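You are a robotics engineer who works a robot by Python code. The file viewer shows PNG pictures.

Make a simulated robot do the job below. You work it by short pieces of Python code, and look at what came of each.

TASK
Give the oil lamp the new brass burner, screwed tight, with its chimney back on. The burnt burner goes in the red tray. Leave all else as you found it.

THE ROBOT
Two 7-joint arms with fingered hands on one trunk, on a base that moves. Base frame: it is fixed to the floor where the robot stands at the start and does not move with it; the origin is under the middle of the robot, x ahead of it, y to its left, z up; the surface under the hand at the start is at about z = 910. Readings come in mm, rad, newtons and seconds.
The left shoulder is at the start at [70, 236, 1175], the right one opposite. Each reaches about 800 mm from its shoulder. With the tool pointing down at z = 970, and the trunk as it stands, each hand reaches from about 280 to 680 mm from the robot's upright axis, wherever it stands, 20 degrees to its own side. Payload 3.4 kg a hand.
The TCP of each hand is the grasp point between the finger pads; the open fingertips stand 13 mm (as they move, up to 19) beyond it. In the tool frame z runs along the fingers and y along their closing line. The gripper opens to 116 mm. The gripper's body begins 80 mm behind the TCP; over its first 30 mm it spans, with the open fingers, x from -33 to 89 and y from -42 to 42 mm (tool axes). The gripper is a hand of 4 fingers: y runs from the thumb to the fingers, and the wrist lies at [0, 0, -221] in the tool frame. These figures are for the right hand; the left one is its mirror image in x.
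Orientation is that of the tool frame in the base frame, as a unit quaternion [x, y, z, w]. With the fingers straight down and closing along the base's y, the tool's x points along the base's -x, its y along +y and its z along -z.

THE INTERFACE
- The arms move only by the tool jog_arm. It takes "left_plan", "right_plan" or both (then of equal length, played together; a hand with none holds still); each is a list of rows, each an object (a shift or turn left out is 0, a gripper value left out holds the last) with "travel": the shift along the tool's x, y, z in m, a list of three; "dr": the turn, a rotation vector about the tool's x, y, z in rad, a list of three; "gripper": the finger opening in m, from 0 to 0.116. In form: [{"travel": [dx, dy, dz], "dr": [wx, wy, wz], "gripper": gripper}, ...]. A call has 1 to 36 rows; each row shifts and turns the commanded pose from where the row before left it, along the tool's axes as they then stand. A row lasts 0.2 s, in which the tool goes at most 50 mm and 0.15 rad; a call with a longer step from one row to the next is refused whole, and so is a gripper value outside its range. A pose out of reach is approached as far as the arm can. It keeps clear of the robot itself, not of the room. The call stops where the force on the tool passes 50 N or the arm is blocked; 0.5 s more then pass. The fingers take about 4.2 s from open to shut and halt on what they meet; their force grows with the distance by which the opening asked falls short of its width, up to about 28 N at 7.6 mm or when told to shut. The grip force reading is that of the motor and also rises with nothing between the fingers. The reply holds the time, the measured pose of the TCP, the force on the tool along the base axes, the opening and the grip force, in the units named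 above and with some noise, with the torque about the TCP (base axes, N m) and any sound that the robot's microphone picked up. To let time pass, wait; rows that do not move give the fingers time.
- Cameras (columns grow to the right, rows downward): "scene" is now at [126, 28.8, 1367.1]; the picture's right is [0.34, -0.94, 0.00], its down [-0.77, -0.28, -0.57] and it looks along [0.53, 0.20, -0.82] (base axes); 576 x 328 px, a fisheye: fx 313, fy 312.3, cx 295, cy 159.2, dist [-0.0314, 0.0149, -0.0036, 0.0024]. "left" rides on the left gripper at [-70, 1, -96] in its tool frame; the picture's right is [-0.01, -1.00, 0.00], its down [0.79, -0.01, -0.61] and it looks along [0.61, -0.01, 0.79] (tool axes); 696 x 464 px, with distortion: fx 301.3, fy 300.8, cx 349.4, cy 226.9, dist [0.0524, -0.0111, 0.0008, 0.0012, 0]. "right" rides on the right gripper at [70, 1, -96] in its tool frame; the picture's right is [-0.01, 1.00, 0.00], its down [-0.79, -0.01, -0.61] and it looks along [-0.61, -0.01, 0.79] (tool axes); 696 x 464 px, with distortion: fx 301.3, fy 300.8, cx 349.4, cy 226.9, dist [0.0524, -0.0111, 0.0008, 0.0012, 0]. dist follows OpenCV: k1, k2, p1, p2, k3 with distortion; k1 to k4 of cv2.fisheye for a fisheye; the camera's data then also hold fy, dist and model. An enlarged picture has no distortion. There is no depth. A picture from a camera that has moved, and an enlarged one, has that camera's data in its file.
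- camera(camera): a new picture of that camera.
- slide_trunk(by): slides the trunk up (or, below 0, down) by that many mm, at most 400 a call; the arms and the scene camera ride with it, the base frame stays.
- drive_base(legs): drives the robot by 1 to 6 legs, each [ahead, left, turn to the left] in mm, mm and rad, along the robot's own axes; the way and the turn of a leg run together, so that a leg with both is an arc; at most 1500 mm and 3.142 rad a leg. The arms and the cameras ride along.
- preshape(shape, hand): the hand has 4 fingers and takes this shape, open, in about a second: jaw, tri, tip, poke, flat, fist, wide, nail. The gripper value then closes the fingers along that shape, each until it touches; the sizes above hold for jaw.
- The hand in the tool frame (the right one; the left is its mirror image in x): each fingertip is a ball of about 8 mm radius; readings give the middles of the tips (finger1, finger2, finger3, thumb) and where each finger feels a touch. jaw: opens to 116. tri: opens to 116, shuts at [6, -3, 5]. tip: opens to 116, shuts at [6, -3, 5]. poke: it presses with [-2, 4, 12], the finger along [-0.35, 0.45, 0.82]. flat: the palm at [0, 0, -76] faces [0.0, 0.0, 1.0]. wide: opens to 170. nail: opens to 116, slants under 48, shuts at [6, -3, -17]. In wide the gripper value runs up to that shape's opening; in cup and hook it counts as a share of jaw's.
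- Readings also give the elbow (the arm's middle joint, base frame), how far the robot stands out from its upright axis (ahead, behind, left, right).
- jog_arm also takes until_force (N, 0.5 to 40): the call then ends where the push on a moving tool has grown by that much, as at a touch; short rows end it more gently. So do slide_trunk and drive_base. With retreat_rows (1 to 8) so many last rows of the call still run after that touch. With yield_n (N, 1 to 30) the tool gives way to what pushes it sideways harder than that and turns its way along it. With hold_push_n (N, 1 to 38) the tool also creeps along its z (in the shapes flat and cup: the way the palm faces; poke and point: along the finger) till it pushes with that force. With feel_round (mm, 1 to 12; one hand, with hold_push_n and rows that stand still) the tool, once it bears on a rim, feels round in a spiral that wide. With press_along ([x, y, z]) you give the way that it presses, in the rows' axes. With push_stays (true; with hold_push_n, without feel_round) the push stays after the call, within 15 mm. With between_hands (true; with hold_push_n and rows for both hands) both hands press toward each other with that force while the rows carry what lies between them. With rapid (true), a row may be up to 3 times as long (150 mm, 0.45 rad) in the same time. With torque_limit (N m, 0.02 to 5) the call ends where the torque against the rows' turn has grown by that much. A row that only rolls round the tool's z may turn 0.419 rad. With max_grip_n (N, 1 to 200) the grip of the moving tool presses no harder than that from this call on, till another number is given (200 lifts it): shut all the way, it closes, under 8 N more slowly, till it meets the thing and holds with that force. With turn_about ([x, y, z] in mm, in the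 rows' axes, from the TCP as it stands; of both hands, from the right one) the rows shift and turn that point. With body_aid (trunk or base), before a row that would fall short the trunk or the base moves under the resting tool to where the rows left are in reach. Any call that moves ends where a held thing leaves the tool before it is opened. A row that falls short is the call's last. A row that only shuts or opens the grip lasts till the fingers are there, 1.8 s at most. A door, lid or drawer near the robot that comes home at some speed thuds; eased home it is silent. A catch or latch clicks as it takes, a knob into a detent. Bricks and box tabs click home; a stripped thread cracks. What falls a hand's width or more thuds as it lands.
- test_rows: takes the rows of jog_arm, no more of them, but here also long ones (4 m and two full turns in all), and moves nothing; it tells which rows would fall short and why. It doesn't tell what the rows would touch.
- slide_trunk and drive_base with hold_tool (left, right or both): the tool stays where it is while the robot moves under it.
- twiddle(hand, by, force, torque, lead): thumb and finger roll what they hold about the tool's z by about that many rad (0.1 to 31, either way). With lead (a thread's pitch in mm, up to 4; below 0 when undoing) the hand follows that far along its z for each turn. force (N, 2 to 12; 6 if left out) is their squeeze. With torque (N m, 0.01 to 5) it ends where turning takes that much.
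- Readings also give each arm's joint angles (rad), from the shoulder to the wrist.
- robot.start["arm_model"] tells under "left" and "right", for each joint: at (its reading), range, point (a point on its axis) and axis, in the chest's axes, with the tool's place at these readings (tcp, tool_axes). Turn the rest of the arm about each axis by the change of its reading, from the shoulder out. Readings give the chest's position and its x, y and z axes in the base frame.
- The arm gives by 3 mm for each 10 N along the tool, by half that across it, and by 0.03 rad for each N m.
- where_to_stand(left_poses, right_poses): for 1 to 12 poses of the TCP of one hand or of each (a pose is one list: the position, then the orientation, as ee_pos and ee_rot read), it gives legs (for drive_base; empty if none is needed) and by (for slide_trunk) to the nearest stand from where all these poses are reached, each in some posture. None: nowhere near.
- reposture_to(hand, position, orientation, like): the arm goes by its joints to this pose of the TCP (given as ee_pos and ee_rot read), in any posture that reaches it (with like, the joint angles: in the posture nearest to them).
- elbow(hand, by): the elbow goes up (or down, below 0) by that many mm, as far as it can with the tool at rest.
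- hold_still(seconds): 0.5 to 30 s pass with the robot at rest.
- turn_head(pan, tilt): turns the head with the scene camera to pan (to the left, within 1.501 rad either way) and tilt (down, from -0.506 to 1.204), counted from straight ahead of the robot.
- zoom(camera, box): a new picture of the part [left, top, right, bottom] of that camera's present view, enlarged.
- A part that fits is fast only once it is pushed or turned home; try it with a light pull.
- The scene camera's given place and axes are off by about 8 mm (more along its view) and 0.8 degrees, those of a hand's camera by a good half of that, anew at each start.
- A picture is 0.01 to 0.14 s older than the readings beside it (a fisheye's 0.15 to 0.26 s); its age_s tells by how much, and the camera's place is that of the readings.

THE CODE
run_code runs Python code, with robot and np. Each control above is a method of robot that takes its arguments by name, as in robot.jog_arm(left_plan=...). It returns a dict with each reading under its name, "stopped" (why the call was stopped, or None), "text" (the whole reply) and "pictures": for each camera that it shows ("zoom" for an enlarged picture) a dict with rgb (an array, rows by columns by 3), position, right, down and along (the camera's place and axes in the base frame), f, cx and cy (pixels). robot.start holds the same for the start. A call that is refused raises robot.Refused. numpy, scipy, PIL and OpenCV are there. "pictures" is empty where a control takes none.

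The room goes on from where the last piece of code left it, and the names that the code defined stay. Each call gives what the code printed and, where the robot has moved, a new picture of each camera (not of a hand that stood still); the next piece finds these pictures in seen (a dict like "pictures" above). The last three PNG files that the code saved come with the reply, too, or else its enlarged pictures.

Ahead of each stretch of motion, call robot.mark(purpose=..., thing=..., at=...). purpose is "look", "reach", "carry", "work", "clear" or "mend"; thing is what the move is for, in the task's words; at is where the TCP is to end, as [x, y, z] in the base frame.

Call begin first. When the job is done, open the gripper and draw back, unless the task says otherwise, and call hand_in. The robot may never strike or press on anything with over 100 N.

Request:
begin()

```text
The code runs in /workdir/runs/start0.
time_s: 0.0
left_ee_pos: [332.1, 436.4, 1021.0]
left_ee_rot: [0.0, 1.0, 0.0, 0.0]
left_ft_force: [-0.1, 0.0, 0.4]
left_torque: [0.02, -0.02, 0.03]
left_opening: 116.1
left_grip_force: 0.1
left_shape: jaw
left_fingertips: [[-18.9, 65.9, 4.4], [19.1, 66.2, 5.2], [18.9, -65.9, 4.7], [-18.8, -66.3, 4.4]]
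left_joint angles: [0.358, 2.234, -0.49, 2.117, -1.047, 1.23, -1.396]
left_elbow: [36.5, 462.5, 1330.9]
right_ee_pos: [504.7, -4.8, 1102.3]
right_ee_rot: [0.0, 1.0, -0.001, 0.0]
right_ft_force: [-0.8, -0.2, 0.5]
right_torque: [-0.03, -0.03, 0.02]
right_opening: 115.8
right_grip_force: 0.1
right_shape: jaw
right_fingertips: [[18.7, 66.0, 4.7], [-20.1, 65.7, 5.5], [-19.0, -66.0, 5.3], [19.1, -65.8, 5.3]]
right_joint angles: [2.14, 0.112, -1.937, 1.175, -0.942, 1.55, 2.52]
right_elbow: [307.6, -240.2, 1315.8]
trunk travel left (down, up): [-682.0, 258.0]
robot x, y, heading: [1.5, 3.1, -0.0]
stands out: [555.0, 263.0, 531.0, 312.0]
chest position: [2.7, 0.9, 1175.2]
chest axes: [[1.0, 0.0, -0.0022], [0.0, 1.0, -0.0015], [0.0022, 0.0015, 1.0]]
head pan, tilt: [0.353, 0.965]
at 0 s; pictures: scene, right, left
```

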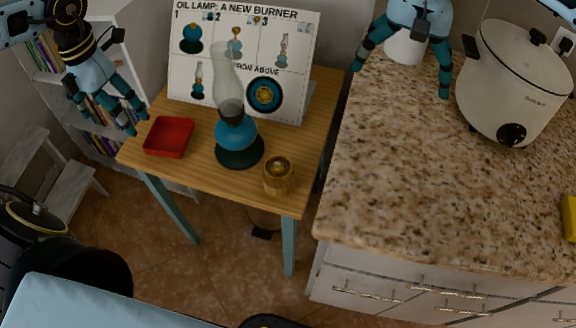

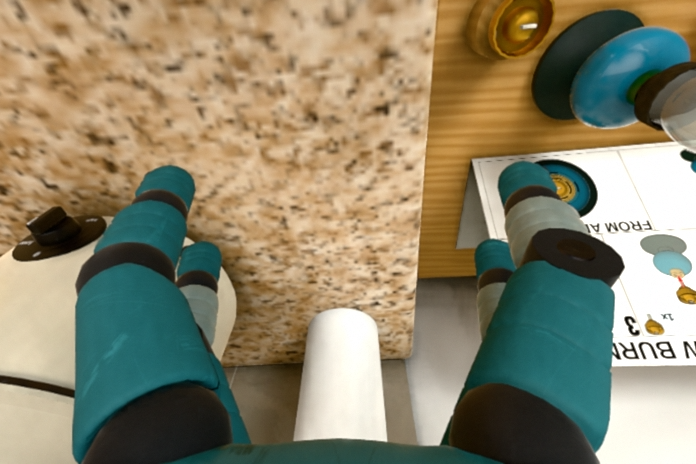

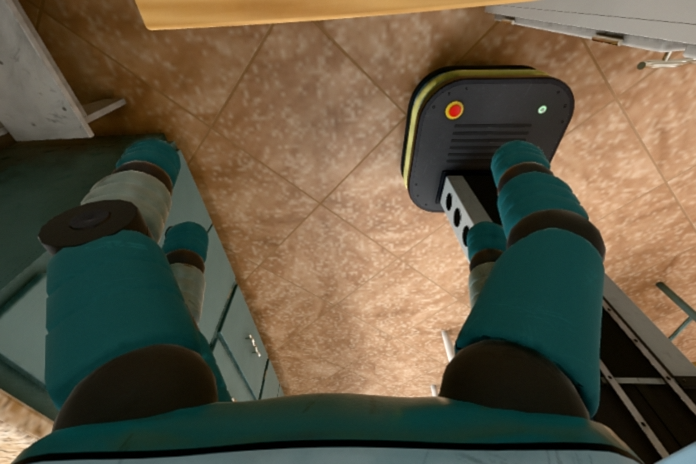

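```python
from PIL import Image
print(robot.start.keys())
for k,p in robot.start['pictures'].items():
    print(k,{a:b for a,b in p.items() if a!='rgb'})
print(robot.start['arm_model'])
def sv(p,name):
    Image.fromarray(np.asarray(p['rgb']).astype(np.uint8)).save(name)
z=robot.zoom(camera='scene',box=[160,0,330,130]); sv(z['pictures']['zoom'],'card.png')
print({a:b for a,b in z['pictures']['zoom'].items() if a!='rgb'}, z['pictures']['zoom']['rgb'].shape)
z2=robot.zoom(camera='scene',box=[190,30,310,200]); sv(z2['pictures']['zoom'],'lamp.png')
z3=robot.zoom(camera='right',box=[450,0,696,164]); sv(z3['pictures']['zoom'],'lampr.png')
```

```text
dict_keys(['stopped', 'text', 'time_s', 'left_ee_pos', 'left_ee_rot', 'left_ft_force', 'left_torque', 'left_opening', 'left_grip_force', 'left_shape', 'left_fingertips', 'left_joint angles', 'left_elbow', 'right_ee_pos', 'right_ee_rot', 'right_ft_force', 'right_torque', 'right_opening', 'right_grip_force', 'right_shape', 'right_fingertips', 'right_joint angles', 'right_elbow', 'trunk travel left (down, up)', 'robot x, y, heading', 'stands out', 'chest position', 'chest axes', 'head pan, tilt', 'pictures', 'arm_model'])
scene {'position': array([ 126. ,   28.8, 1367.1]), 'right': array([ 3.447e-01, -9.387e-01,  6.000e-04]), 'down': array([-0.773 , -0.2843, -0.5672]), 'along': array([ 0.5326,  0.195 , -0.8236]), 'f': 313.0, 'cx': 295.0, 'cy': 159.2, 'fy': 312.3, 'dist': array([-0.0314,  0.0149, -0.0036,  0.0024]), 'model': 'fisheye', 'age_s': 0.199}
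right {'position': array([ 437.5,   -3.2, 1198.2]), 'right': array([ 9.1e-03,  1.0e+00, -3.0e-04]), 'down': array([ 0.796 , -0.0071,  0.6053]), 'along': array([ 0.6053, -0.0057, -0.796 ]), 'f': 301.3, 'cx': 349.4, 'cy': 226.9, 'fy': 300.8, 'dist': array([ 0.0524, -0.0111,  0.0008,  0.0012,  0.    ]), 'model': 'radial', 'age_s': 0.014}
left {'position': array([ 401.5,  437.1, 1118.4]), 'right': array([ 9.4e-03, -1.0e+00, -1.0e-04]), 'down': array([-0.7943, -0.0075,  0.6075]), 'along': array([-0.6076, -0.0056, -0.7943]), 'f': 301.3, 'cx': 349.4, 'cy': 226.9, 'fy': 300.8, 'dist': array([ 0.0524, -0.0111,  0.0008,  0.0012,  0.    ]), 'model': 'radial', 'age_s': 0.025}
{'left': {'at': [0.35727, 2.2335, -0.49044, 2.11726, -1.04702, 1.22958, -1.39696], 'range': [[-1.15192, 2.96706], [-0.40143, 2.56563], [-2.56563, 2.56563], [0.03491, 2.51327], [-2.86234, 2.86234], [-2.00713, 2.00713], [-3.00197, 3.00197]], 'point': [[67.4, 167.4, 0.5], [67.4, 234.3, 0.6], [49.6, 299.0, 47.9], [35.6, 458.0, 157.4], [134.9, 465.9, 138.8], [326.7, 432.6, 70.4], [326.9, 432.7, 15.4]], 'axis': [[0.0, -1.0, -0.0015], [0.9361, -0.0005, 0.3517], [0.2164, -0.7875, -0.5771], [-0.1963, 0.544, -0.8158], [-0.9295, 0.1616, 0.3314], [0.1721, 0.9851, 0.0023], [-0.0036, -0.0017, 1.0]], 'slides': [False, False, False, False, False, False, False], 'tcp': [327.5, 433.0, -151.1], 'tool_axes': [[-1.0, -0.0008, -0.0036], [-0.0008, 1.0, 0.0016], [0.0036, 0.0017, -1.0]]}, 'right': {'at': [2.13995, 0.11153, -1.93801, 1.17496, -0.94161, 1.54933, 2.52043], 'range': [[-1.15192, 2.96706], [-0.40143, 2.56563], [-2.56563, 2.56563], [0.03491, 2.51327], [-2.86234, 2.86234], [-2.00713, 2.00713], [-3.00197, 3.00197]], 'point': [[67.4, -170.9, 0.0], [67.4, -237.8, -0.1], [136.0, -247.0, 44.0], [304.1, -241.9, 139.8], [379.6, -176.2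, 154.9], [499.8, -8.4, 151.1], [499.9, -8.3, 96.1]], 'axis': [[0.0, -1.0, -0.0015], [0.5408, 0.0012, -0.8412], [0.8359, -0.1121, 0.5372], [-0.4711, 0.3556, 0.8072], [0.5821, 0.8129, -0.0184], [-0.8131, 0.5821, -0.002], [0.0033, 0.0013, -1.0]], 'slides': [False, False, False, False, False, False, False], 'tcp': [500.5, -8.1, -70.3], 'tool_axes': [[-1.0, 0.0002, -0.0033], [0.0002, 1.0, 0.0013], [0.0033, 0.0013, -1.0]]}}
{'position': array([ 126. ,   28.8, 1367.1]), 'right': array([ 3.447e-01, -9.387e-01,  6.000e-04]), 'down': array([-0.773 , -0.2843, -0.5672]), 'along': array([ 0.5326,  0.195 , -0.8236]), 'f': 897.8, 'cx': 464.3, 'cy': 604.7, 'age_s': 0.199} (576, 576, 3)
at 0 s; pictures: card.png, lamp.png, lampr.png
```

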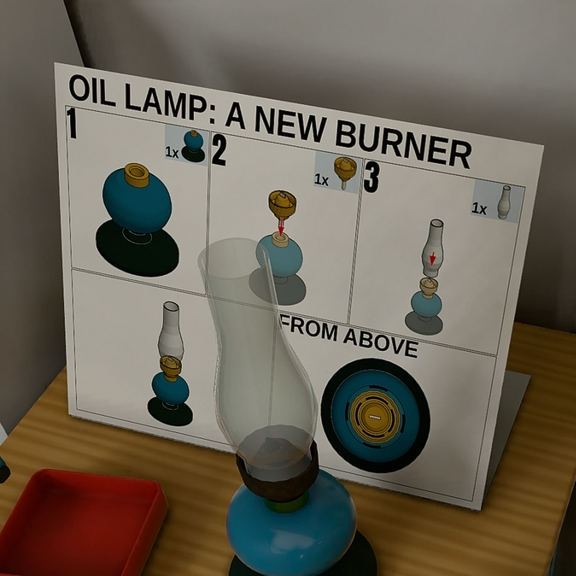

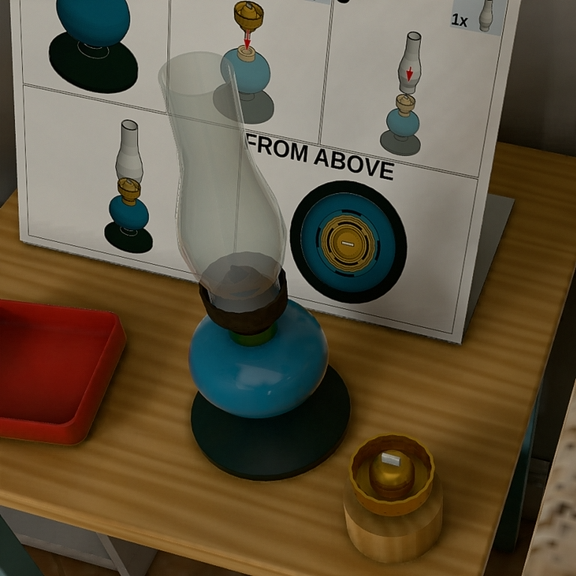

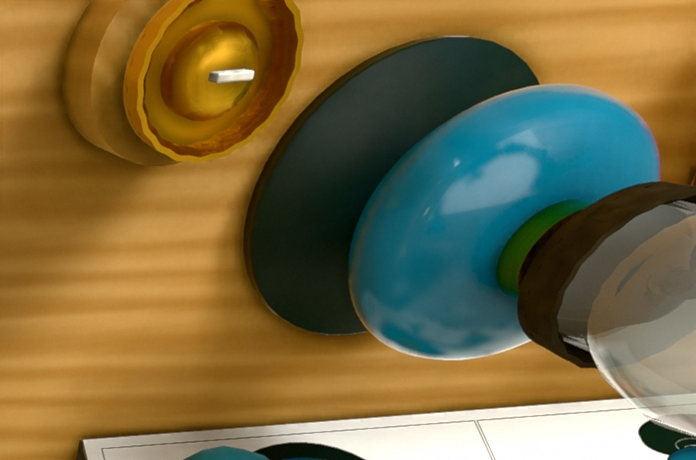

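```python
z=robot.zoom(camera='scene',box=[205,10,265,70]); sv(z['pictures']['zoom'],'a.png')
z=robot.zoom(camera='scene',box=[255,10,315,70]); sv(z['pictures']['zoom'],'b.png')
z=robot.zoom(camera='scene',box=[205,85,265,145]); sv(z['pictures']['zoom'],'c.png')
```

```text
at 0 s; pictures: a.png, b.png, c.png
```

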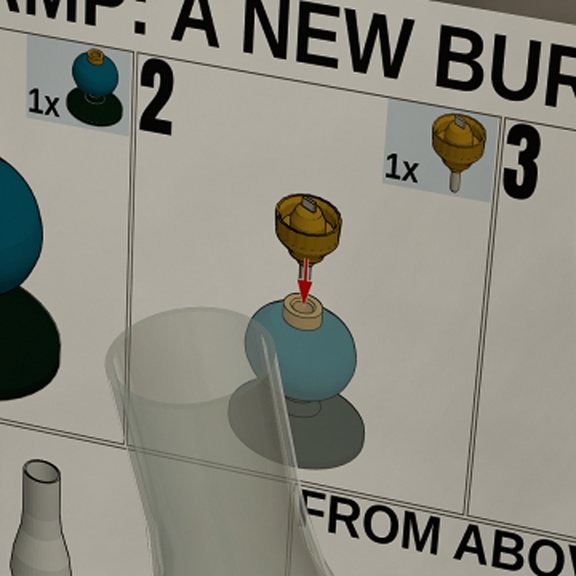

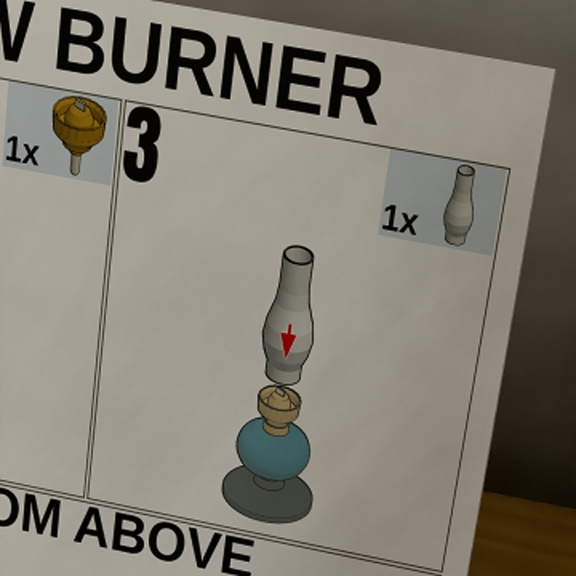

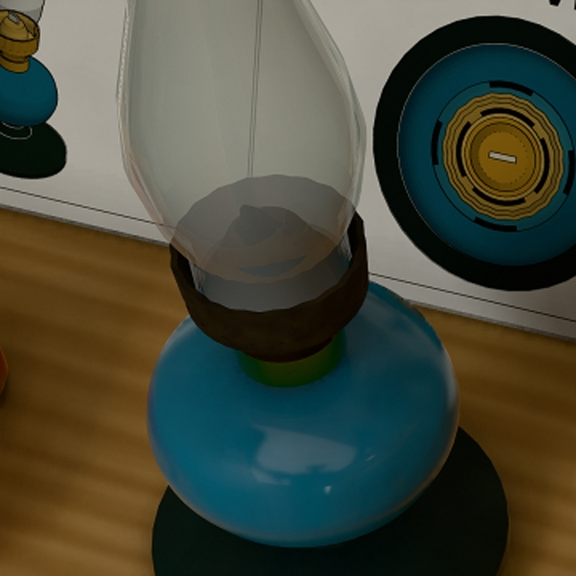

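```python
import cv2
from scipy.spatial.transform import Rotation as Rot
from scipy.optimize import least_squares
def ray(p,u,v):
    if 'model' in p and p.get('dist') is not None:
        K=np.array([[p['f'],0,p['cx']],[0,p.get('fy',p['f']),p['cy']],[0,0,1.]])
        pt=np.array([[[u,v]]],float)
        if p['model']=='fisheye': xy=cv2.fisheye.undistortPoints(pt,K,np.array(p['dist'],float))[0,0]
        else: xy=cv2.undistortPoints(pt,K,np.array(p['dist'],float))[0,0]
    else:
        xy=np.array([(u-p['cx'])/p['f'],(v-p['cy'])/p.get('fy',p['f'])])
    d=np.array(p['along'])+xy[0]*np.array(p['right'])+xy[1]*np.array(p['down'])
    return np.array(p['position'],float),d/np.linalg.norm(d)
def proj(p,P):
    P=np.atleast_2d(np.array(P,float))-p['position']
    c=np.stack([P@p['right'],P@p['down'],P@p['along']],1)
    if 'model' in p and p.get('dist') is not None:
        K=np.array([[p['f'],0,p['cx']],[0,p.get('fy',p['f']),p['cy']],[0,0,1.]])
        if p['model']=='fisheye': return cv2.fisheye.projectPoints(c[None],np.zeros(3),np.zeros(3),K,np.array(p['dist'],float))[0][0]
        return cv2.projectPoints(c,np.zeros(3),np.zeros(3),K,np.array(p['dist'],float))[0][:,0]
    return np.stack([p['cx']+p['f']*c[:,0]/c[:,2],p['cy']+p.get('fy',p['f'])*c[:,1]/c[:,2]],1)
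def tri(*obs):
    A=np.zeros((3,3));b=np.zeros(3);rs=[]
    for p,u,v in obs:
        o,d=ray(p,u,v);M=np.eye(3)-np.outer(d,d);A+=M;b+=M@o;rs.append((o,M))
    X=np.linalg.solve(A,b)
    return X.round(1),[round(float(np.linalg.norm(M@(X-o))),1) for o,M in rs]
def onz(p,u,v,z):
    o,d=ray(p,u,v);return (o+d*(z-o[2])/d[2]).round(1)
S1=z2['pictures']['zoom'];R1=z3['pictures']['zoom']
S0=robot.start['pictures']['scene'];R0=robot.start['pictures']['right'];L0=robot.start['pictures']['left']
print('wick new',tri((S1,391,457),(R1,236,75)))
print('table right far corner',tri((S0,344,71),(R0,418,279)))
print('card bottom right corner',tri((S1,461,343),(R1,83,440)))
print('card foot',tri((S1,515,199),(R0,457,248)))
print('table left near corner',tri((S0,116,158),(L0,147,29)))
z=robot.zoom(camera='scene',box=[250,145,310,205]); S2=z['pictures']['zoom'];sv(S2,'a.png')
z=robot.zoom(camera='scene',box=[105,90,225,210]); S3=z['pictures']['zoom'];sv(S3,'b.png')
z=robot.zoom(camera='right',box=[456,0,576,80]); R2=z['pictures']['zoom'];sv(R2,'c.png')
```

```text
wick new (array([470.5, 193.5, 796.9]), [1.4, 1.4])
table right far corner (array([1032.8,  170.6,  640.8]), [3.9, 3.9])
card bottom right corner (array([669.8, 210.6, 697.3]), [0.1, 0.1])
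card foot (array([877.9, 226.6, 694.5]), [2.9, 2.9])
table left near corner (array([366.1, 648.8, 735.2]), [0.9, 0.9])
at 0 s; pictures: a.png, b.png, c.png
```

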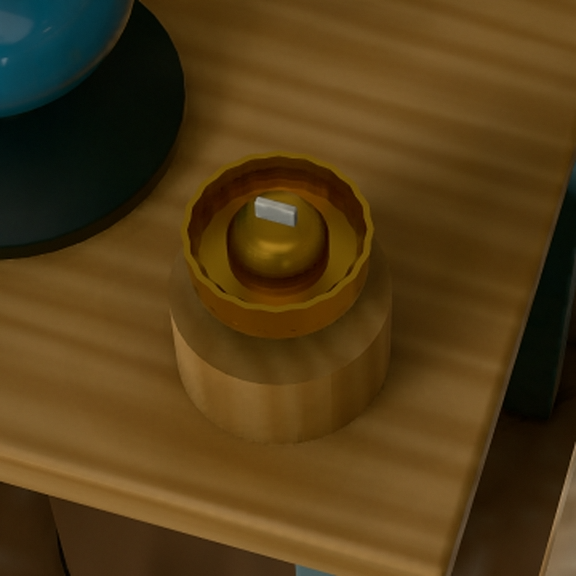

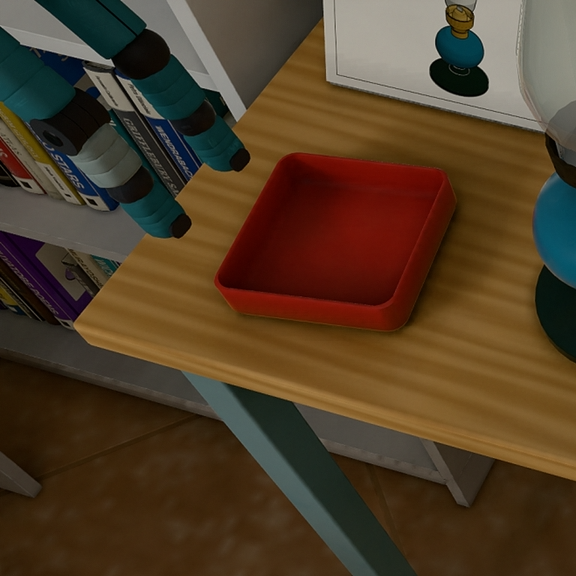

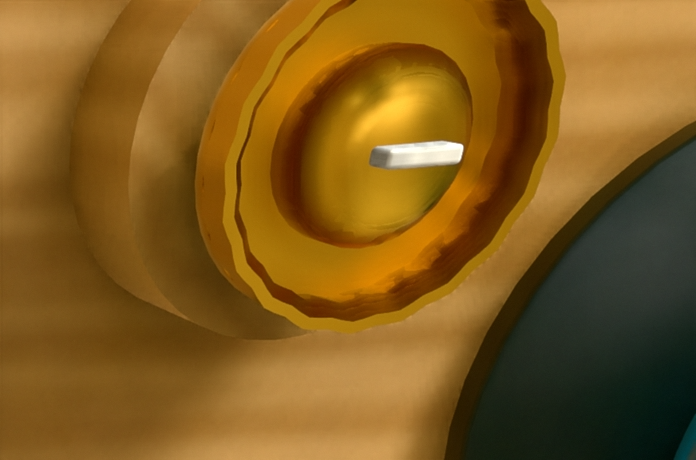

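```python
def fitc(obs,x0,fix={}):
    idx=[i for i in range(4) if i not in fix]
    def full(v):
        f=np.array(x0,float)
        f[idx]=v
        for k,val in fix.items(): f[k]=val
        return f
    def res(v):
        x,y,z,r=full(v);out=[]
        for p,pts in obs:
            for u,w in pts:
                o,d=ray(p,u,w);P=o+d*(z-o[2])/d[2]
                out.append(np.hypot(P[0]-x,P[1]-y)-r)
        return out
    s=least_squares(res,np.array(x0,float)[idx])
    return full(s.x).round(1),np.round(np.sqrt(np.mean(s.fun**2)),2)
print('new rim',fitc([(S2,[(278,153),(183,235),(374,230),(283,312),(215,170),(345,172),(210,290),(352,283)]),(R2,[(222,200),(350,333),(565,78),(500,250),(262,95),(250,290)])],[470,193,790,30]))
print('stand top',fitc([(S2,[(170,310),(280,383),(392,300),(210,363),(355,360)]),(R2,[(129,200),(150,80),(197,3),(170,305)])],[470,193,760,35]))
print('stand bot',fitc([(S2,[(181,385),(280,443),(387,380),(220,426),(345,424)]),(R2,[(71,170),(90,70),(130,3),(110,277)])],[470,193,720,35]))
print('foot top',fitc([(S1,[(192,420),(270,474),(350,410),(330,367),(220,461),(325,453)]),(R1,[(252,250),(330,332),(470,36),(300,145),(535,80)])],[550,300,725,65]))
print('chim top',fitc([(S1,[(160,71),(200,51),(234,68),(195,94)])],[550,300,1000,25],{2:1030}))
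z=robot.zoom(camera='right',box=[596,20,696,160]); R3=z['pictures']['zoom'];sv(R3,'c.png')
z=robot.zoom(camera='scene',box=[185,35,275,135]); S4=z['pictures']['zoom'];sv(S4,'a.png')
z=robot.zoom(camera='scene',box=[90,30,370,260]); S5=z['pictures']['zoom'];sv(S5,'b.png')
```

```text
new rim (array([472.9, 194.8, 780.1,  31.5]), np.float64(0.97))
stand top (array([471.8, 193.3, 750.5,  39.7]), np.float64(2.02))
stand bot (array([470.8, 193.2, 718.1,  42.2]), np.float64(1.84))
foot top (array([531.1, 331.3, 716.5,  66.3]), np.float64(1.57))
chim top (array([ 540.8,  333.4, 1030. ,   21.1]), np.float64(0.4))
at 0 s; pictures: c.png, a.png, b.png
```

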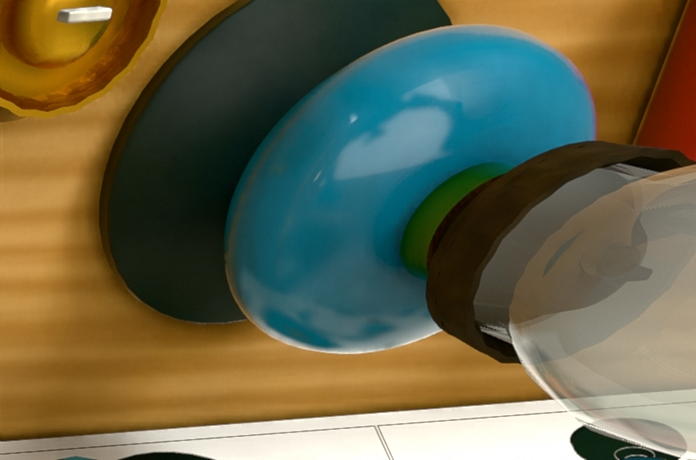

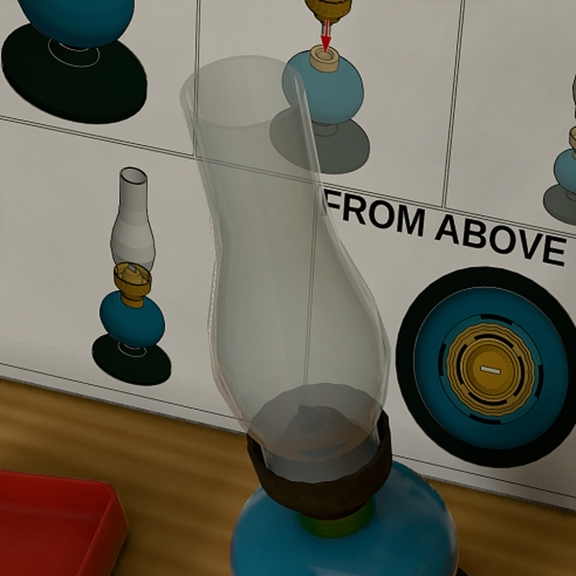

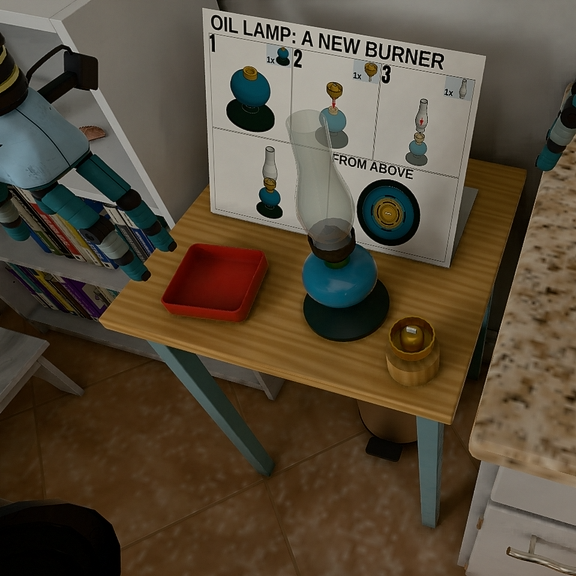

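```python
for zt in (705,720):
    print('table z',zt)
    for n,uv in dict(nl=(99,321),nr=(452,417),fr=(526,169),cardL=(211,213),cardR=(449,267)).items(): print(' ',n,onz(S5,*uv,zt))
    for n,uv in dict(nl=(213,286),nr=(392,310),fr=(447,166),fl=(285,151)).items(): print('  tray',n,onz(S3,*uv,zt+30))
    print('  L edge',onz(L0,147,25,zt),onz(L0,450,3,zt))
print('counter',onz(S5,470,445,910),onz(S5,535,200,910),onz(R0,436,20,910),onz(R0,412,355,910))
print('legs',onz(S5,430,528,0),onz(S5,268,476,0))
print('cabinet floor',onz(L0,282,390,0),onz(L0,240,290,0),onz(L0,183,155,0),onz(L0,100,137,0))
print('chair leg',onz(L0,124,104,0),onz(S5,80,397,0), 'seat',onz(L0,93,135,450),onz(S5,49,343,450))
print('base',onz(L0,405,190,150),onz(L0,430,75,150),onz(L0,560,80,150))
print('counter foot',onz(L0,495,20,0),onz(S5,458,562,0))
print('shelf',onz(S5,272,400,0))
def onaxis(p,u,v,c):
    o,d=ray(p,u,v);t=((np.array(c)-o[:2])@d[:2])/(d[:2]@d[:2]);P=o+t*d
    return P.round(1),round(float(np.hypot(*(P[:2]-c))),1)
c=np.array([531,331.])
for n,uv in dict(top=(242,92),topL=(180,98),topR=(303,85),neckL=(214,230),neckR=(331,220),bulgeL=(209,335),bulgeR=(389,350),rimL=(247,440),rimR=(391,430),rimC=(319,435)).items(): print(n,onaxis(S4,*uv,c))
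for n,uv in dict(fontL=(189,360),fontR=(329,355),fontC=(259,357),colL=(230,333),colR=(276,331)).items(): print(n,onaxis(S1,*uv,c))
print('old rim',fitc([(S4,[(247,440),(391,428),(322,484),(320,383),(275,473),(370,466)]),(R3,[(475,300),(510,362),(520,205),(610,165)])],[531,331,880,31]))
z=robot.zoom(camera='scene',box=[340,0,470,110]); S6=z['pictures']['zoom'];sv(S6,'a.png')
z=robot.zoom(camera='scene',box=[0,0,170,170]); S7=z['pictures']['zoom'];sv(S7,'b.png')
```

```text
table z 705
  nl [373.6 680.9 705. ]
  nr [411. 115. 705.]
  fr [949.7 152.5 705. ]
  cardL [635.6 655.6 705. ]
  cardR [663.7 209.3 705. ]
  tray nl [422.2 587.7 735. ]
  tray nr [446.6 464.1 735. ]
  tray fr [570.9 497.  735. ]
  tray fl [542.9 615.8 735. ]
  L edge [367.6 663.1 705. ] [391.7 328.5 705. ]
table z 720
  nl [368.  666.1 720. ]
  nr [404.5 113.  720. ]
  fr [931.  149.7 720. ]
  cardL [624.1 641.4 720. ]
  cardR [651.5 205.2 720. ]
  tray nl [415.2 574.4 750. ]
  tray nr [439.  453.7 750. ]
  tray fr [560.3 485.9 750. ]
  tray fl [533.  601.9 750. ]
  L edge [368.8 654.9 720. ] [392.1 332.5 720. ]
counter [302.3  63.6 910. ] [640.3  88.1 910. ] [455.   63.7 910. ] [938.9 101.3 910. ]
legs [412.2 158.8   0. ] [387.  608.6   0. ]
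cabinet floor [-2054.9   938.4     0. ] [-898.1 1028.5    0. ] [-106.2 1081.9    0. ] [ -41.1 1359.9    0. ]
chair leg [  79.3 1220.5    0. ] [ 401.  1241.1    0. ] seat [ 141.2 1001.3  450. ] [388.  991.1 450. ]
base [-165.6  226.8  150. ] [216.2 203.1 150. ] [ 200.4 -170.3  150. ]
counter foot [3.341e+02 1.000e-01 0.000e+00] [362.1  67.3   0. ]
shelf [584.8 713.1   0. ]
top (array([ 532.9,  328.4, 1035.2]), 3.2)
topL (array([ 519.8,  344.9, 1037.3]), 17.8)
topR (array([ 544.6,  310.8, 1034.6]), 24.4)
neckL (array([519.3, 345.6, 981.4]), 18.7)
neckR (array([544.8, 310.6, 976.6]), 24.6)
bulgeL (array([510.5, 355.1, 934. ]), 31.6)
bulgeR (array([551.2, 299.3, 908.5]), 37.6)
rimL (array([512.3, 353.3, 873.5]), 29.1)
rimR (array([548.6, 304. , 862. ]), 32.2)
rimC (array([531.7, 330.1, 866. ]), 1.1)
fontL (array([495.9, 369.1, 804.4]), 51.8)
fontR (array([558.5, 284.5, 774.9]), 54.1)
fontC (array([530.9, 331.2, 784.3]), 0.2)
colL (array([520.4, 344.2, 818.8]), 16.9)
colR (array([540.7, 317.1, 810.1]), 16.9)
old rim (array([529.5, 327.3, 871.3,  30.3]), np.float64(1.35))
at 0 s; pictures: a.png, b.png
```

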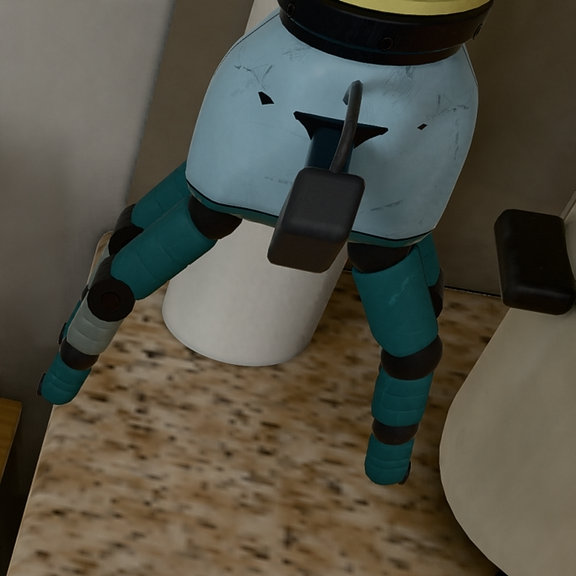

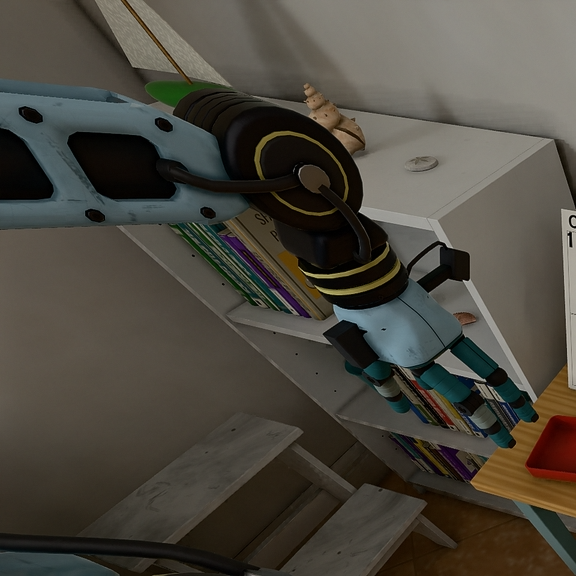

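```python
def onplane(p,u,v,P0,n):
    o,d=ray(p,u,v);n=np.array(n,float);return o+d*((np.array(P0)-o)@n)/(d@n)
T=np.array(robot.start['right_ee_pos'])
for n,uv in dict(base=(378,255),k1=(390,357),k2=(391,432),tip=(388,467),baseL=(212,213),k1L=(111,298),k2L=(80,352),tipL=(60,388)).items():
    print(n,((onplane(S6,*uv,[485.7,0,0],[1,0,0])-T)*[-1,1,-1]).round())
AM=robot.start['arm_model']
def fk(side,q):
    m=AM[side];R=np.eye(3);t=np.zeros(3);pts=[]
    for i in range(7):
        a=np.array(m['axis'][i]);p=np.array(m['point'][i]);pts.append(R@p+t)
        Ri=Rot.from_rotvec(a/np.linalg.norm(a)*(q[i]-m['at'][i])).as_matrix()
        t=t+R@(p-Ri@p);R=R@Ri
    return R@np.array(m['tcp'])+t,R@np.array(m['tool_axes']).T,np.array(pts)
def ik(side,P,Rm,chest,yaw=0,q0=None,w=0.02):
    m=AM[side];rg=np.array(m['range']);Rc=Rot.from_euler('z',yaw).as_matrix()
    Pc=Rc.T@(np.array(P)-chest);Rt=Rc.T@Rm
    q0=np.array(m['at'] if q0 is None else q0);q0=np.clip(q0,rg[:,0]+1e-3,rg[:,1]-1e-3)
    def res(q):
        p,R,_=fk(side,q)
        return np.r_[(p-Pc)/100,Rot.from_matrix(R@Rt.T).as_rotvec()*2,w*(q-q0)]
    s=least_squares(res,q0,bounds=(rg[:,0],rg[:,1]))
    p,R,pts=fk(side,s.x)
    return s.x.round(2),round(float(np.linalg.norm(s.fun[:6])*100),1),(pts@Rc.T+chest).round()
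def Rdown(yaw):
    return Rot.from_euler('z',yaw).as_matrix()@np.diag([-1.,1,-1])
def Rside(az,tilt):
    zz=np.array([np.cos(az)*np.cos(tilt),np.sin(az)*np.cos(tilt),-np.sin(tilt)])
    yy=np.array([-np.sin(az),np.cos(az),0]);xx=np.cross(yy,zz)
    return np.stack([xx,yy,zz],1)
print(Rside(0,0))
for s in('left','right'):
    pts=np.array(AM[s]['point']);print(np.linalg.norm(pts[3]-pts[1]),np.linalg.norm(pts[5]-pts[3]))
for chest,yaw in (([40,380,1175],0),([40,380,1100],0.07),([40,330,1100],0.3)):
    chest=np.array(chest,float);print(chest,yaw)
    for az in(-0.3,-0.6,-0.9):
        q,e,pts=ik('left',[531,331,785],Rside(az,0.05),chest,yaw);print(' L',az,q,e,pts[3],pts[5])
    for n,P in dict(chim=[531,331,1015],chimup=[531,331,1075],chimdown=[570,160,870],burn=[531,331,865],tray=[490,535,780],new=[472,194,775]).items():
        q,e,pts=ik('right',P,Rdown(0),chest,yaw);print(' R',n,q,e,pts[3])
```

```text
base [ 19. -24. -68.]
k1 [ 19. -43. -32.]
k2 [ 19. -56.  -1.]
tip [ 19. -61.  15.]
baseL [ 19.  33. -71.]
k1L [ 19.  60. -32.]
k2L [19. 67. -6.]
tipL [19. 72. 13.]
[[-0. -0.  1.]
 [ 0.  1.  0.]
 [-1.  0. -0.]]
275.0257624296313 304.8825511569988
274.98310857214483 304.8744495689988
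[  40.  380. 1175.] 0
 L -0.3 [ 0.05  0.09 -0.92  1.35 -1.76 -0.62 -2.76] 0.1 [139. 618. 902.] [320. 396. 796.]
 L -0.6 [ 0.17  0.3  -1.    1.41 -1.93 -0.39 -2.41] 0.1 [167. 672. 913.] [348. 456. 796.]
 L -0.9 [ 0.5   0.47 -1.36  1.34 -2.24 -0.43 -1.78] 0.1 [237. 713. 954.] [393. 504. 796.]
 R chim [ 2.07  0.28 -2.04  1.46 -1.05  1.34  2.58] 0.0 [ 351.   92. 1292.]
 R chimup [ 2.14  0.27 -1.98  1.39 -0.98  1.47  2.54] 0.0 [ 340.   94. 1312.]
 R chimdown [ 1.85  0.6  -2.26  1.45 -1.25  1.1   2.26] 0.0 [ 342.    6. 1222.]
 R burn [ 1.81  0.21 -2.19  1.44 -1.21  1.06  2.63] 0.0 [ 376.  108. 1225.]
 R tray [ 1.15 -0.4  -1.6   0.66 -1.92  1.33  2.67] 7.3 [ 327.  276. 1077.]
 R new [ 1.76  0.6  -2.4   1.78 -1.54  0.84  2.67] 0.1 [ 344.    5. 1199.]
[  40.  380. 1100.] 0.07
 L -0.3 [-0.28 -0.26 -0.53  1.61 -2.06 -0.13 -3.  ] 0.2 [ 50. 531. 843.] [320. 396. 796.]
 L -0.6 [-0.09  0.05 -0.62  1.67 -2.32  0.07 -2.41] 0.1 [ 90. 615. 826.] [348. 456. 796.]
 L -0.9 [ 0.06  0.17 -0.6   1.61 -1.55  0.38 -3.  ] 2.6 [128. 651. 830.] [393. 504. 800.]
 R chim [ 2.2   0.38 -2.    1.47 -0.98  1.49  2.58] 0.0 [ 349.   86. 1245.]
 R chimup [ 2.26  0.34 -1.94  1.34 -0.92  1.63  2.54] 0.0 [ 340.   96. 1262.]
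 R chimdown [ 2.03  0.76 -2.24  1.58 -1.23  1.25  2.29] 0.0 [ 334.  -12. 1179.]
 R burn [ 1.99  0.36 -2.15  1.58 -1.15  1.17  2.66] 0.0 [ 376.   91. 1193.]
 R tray [ 1.67 -0.34 -2.14  0.92 -1.1   1.17  2.78] 0.0 [ 365.  278. 1109.]
 R new [ 1.98  0.8  -2.39  1.98 -1.49  0.99  2.68] 0.1 [ 332.  -21. 1161.]
[  40.  330. 1100.] 0.3
 L -0.3 [-0.19 -0.23 -0.61  1.55 -2.34  0.   -2.67] 0.2 [ 33. 493. 838.] [320. 397. 796.]
 L -0.6 [ 0.18  0.17 -0.91  1.55 -2.08  0.02 -2.38] 0.1 [ 93. 618. 835.] [348. 456. 796.]
 L -0.9 [ 0.18  0.07 -0.64  1.46 -1.56  0.57 -3.  ] 7.8 [103. 596. 835.] [392. 503. 806.]
 R chim [ 2.28  0.57 -2.07  1.65 -0.99  1.48  2.76] 0.0 [ 397.   58. 1249.]
 R chimup [ 2.35  0.54 -2.01  1.53 -0.93  1.62  2.72] 0.0 [ 387.   64. 1265.]
 R chimdown [ 2.15  1.08 -2.31  1.83 -1.36  1.31  2.5 ] 0.1 [ 371.  -59. 1165.]
 R burn [ 2.07  0.55 -2.24  1.76 -1.19  1.15  2.85] 0.0 [ 424.   70. 1202.]
 R tray [ 1.71 -0.17 -2.17  1.05 -1.1   1.12  2.94] 0.0 [ 408.  267. 1121.]
 R new [ 2.02  1.07 -2.44  2.16 -1.65  1.07  2.89] 0.1 [ 379.  -56. 1145.]
at 0 s; pictures: none, as the robot has not moved
```

```python
ST=dict(robot.start)
def upd(r,show=('left','right')):
    ST.update({k:v for k,v in r.items() if k not in('pictures',)})
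    print('t',r.get('time_s'),'stopped:',r['stopped'])
    for s in show:
        if s+'_ee_pos' in r: print(' ',s,r[s+'_ee_pos'],r[s+'_ee_rot'],'F',r[s+'_ft_force'],'T',r[s+'_torque'],'open',r[s+'_opening'],'grip',r[s+'_grip_force'],'q',r.get(s+'_joint angles'),'elb',r.get(s+'_elbow'))
    for k in r:
        if k not in robot.start: print('  *',k,r[k])
    return r
robot.mark(purpose='reach',thing='oil lamp chimney',at=[550,395,1102])
r=upd(robot.drive_base(legs=[[45,400,0]]));print(r['text'])
r=robot.turn_head(pan=-0.15,tilt=0.92);ST.update({k:v for k,v in r.items() if k!='pictures'})
```

```text
t 3.5 stopped: None
  left [375.9, 838.1, 1021.1] [-0.001, 1.0, 0.0, -0.001] F [0.5, 0.0, 0.3] T [-0.01, 0.0, 0.02] open 116.1 grip 0.0 q [0.356, 2.232, -0.489, 2.115, -1.045, 1.23, -1.398] elb [82.9, 863.7, 1331.4]
  right [551.0, 398.2, 1103.0] [-0.001, 1.0, -0.001, 0.0] F [-0.4, 0.1, -0.4] T [0.0, -0.02, 0.01] open 115.8 grip 0.1 q [2.14, 0.11, -1.937, 1.173, -0.941, 1.552, 2.52] elb [350.0, 162.2, 1313.9]
time_s: 3.5
left_ee_pos: [375.9, 838.1, 1021.1]
left_ee_rot: [-0.001, 1.0, 0.0, -0.001]
left_ft_force: [0.5, 0.0, 0.3]
left_torque: [-0.01, 0.0, 0.02]
left_opening: 116.1
left_grip_force: 0.0
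left_shape: jaw
left_fingertips: [[-18.9, 65.9, 4.4], [19.1, 66.2, 5.2], [18.9, -65.9, 4.7], [-18.8, -66.3, 4.4]]
left_joint angles: [0.356, 2.232, -0.489, 2.115, -1.045, 1.23, -1.398]
left_elbow: [82.9, 863.7, 1331.4]
right_ee_pos: [551.0, 398.2, 1103.0]
right_ee_rot: [-0.001, 1.0, -0.001, 0.0]
right_ft_force: [-0.4, 0.1, -0.4]
right_torque: [0.0, -0.02, 0.01]
right_opening: 115.8
right_grip_force: 0.1
right_shape: jaw
right_fingertips: [[18.7, 66.0, 4.7], [-20.1, 65.7, 5.5], [-19.0, -66.0, 5.3], [19.1, -65.8, 5.3]]
right_joint angles: [2.14, 0.11, -1.937, 1.173, -0.941, 1.552, 2.52]
right_elbow: [350.0, 162.2, 1313.9]
trunk travel left (down, up): [-682.0, 258.0]
robot x, y, heading: [47.8, 401.7, 0.003]
stands out: [555.0, 263.0, 530.0, 312.0]
chest position: [48.6, 403.6, 1175.3]
chest axes: [[1.0, 0.0013, -0.0021], [-0.0013, 1.0, -0.001], [0.0021, 0.001, 1.0]]
head pan, tilt: [0.353, 0.965]
at 5 s; pictures: scene, right, left
```

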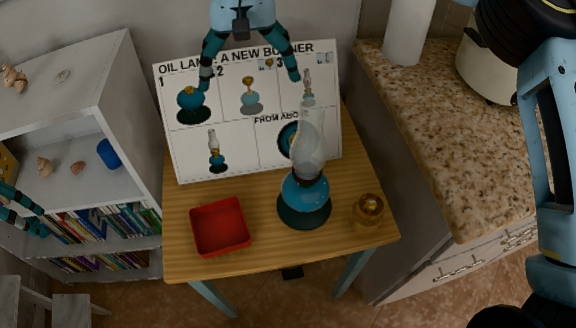

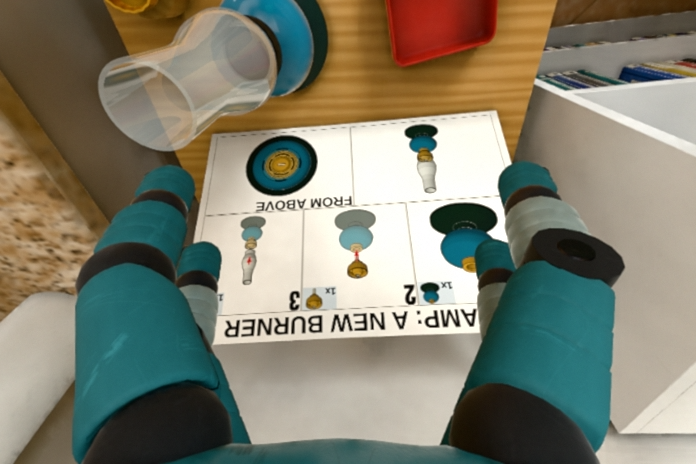

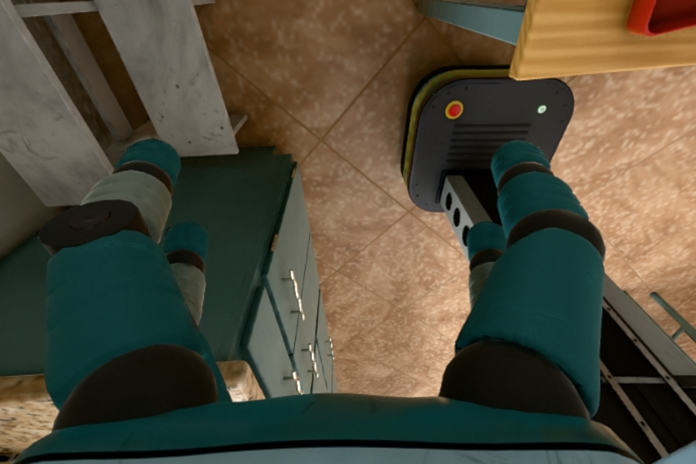

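```python
SB=seen['scene'];RB=seen['right'];LB=seen['left']
def zm(cam,box,name):
    p=robot.zoom(camera=cam,box=box)['pictures']['zoom'];sv(p,name);return p
SB1=zm('scene',[240,100,375,235],'a.png')
RB1=zm('right',[90,0,340,166],'b.png')
RB2=zm('right',[290,200,420,320],'c.png')
print(SB['position'],RB['position'])
```

```text
[ 177.8  392.2 1370.8] [ 481.9  399.8 1198.8]
at 5 s; pictures: a.png, b.png, c.png
```

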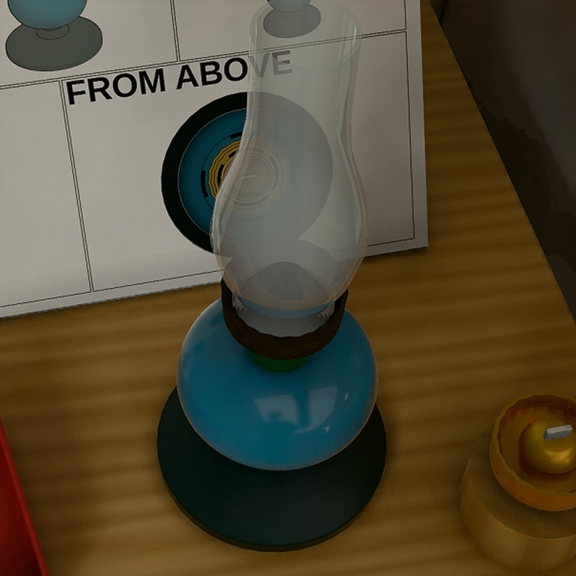

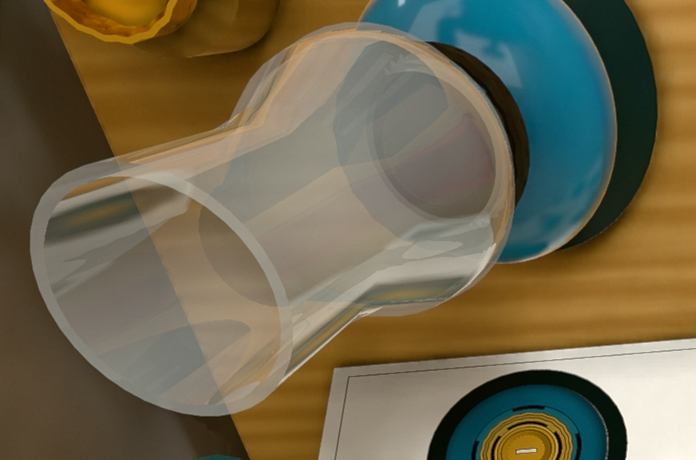

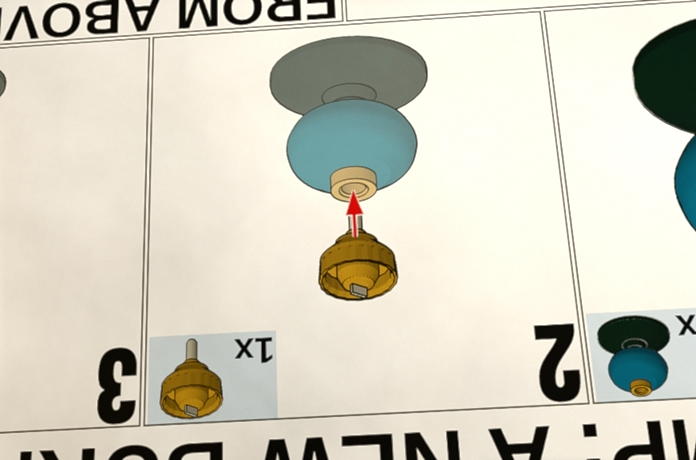

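```python
SB2=zm('scene',[338,180,402,244],'a.png')
SB3=zm('scene',[155,175,275,295],'b.png')
RB3=zm('right',[380,115,500,200],'c.png')
```

```text
at 5 s; pictures: a.png, b.png, c.png
```

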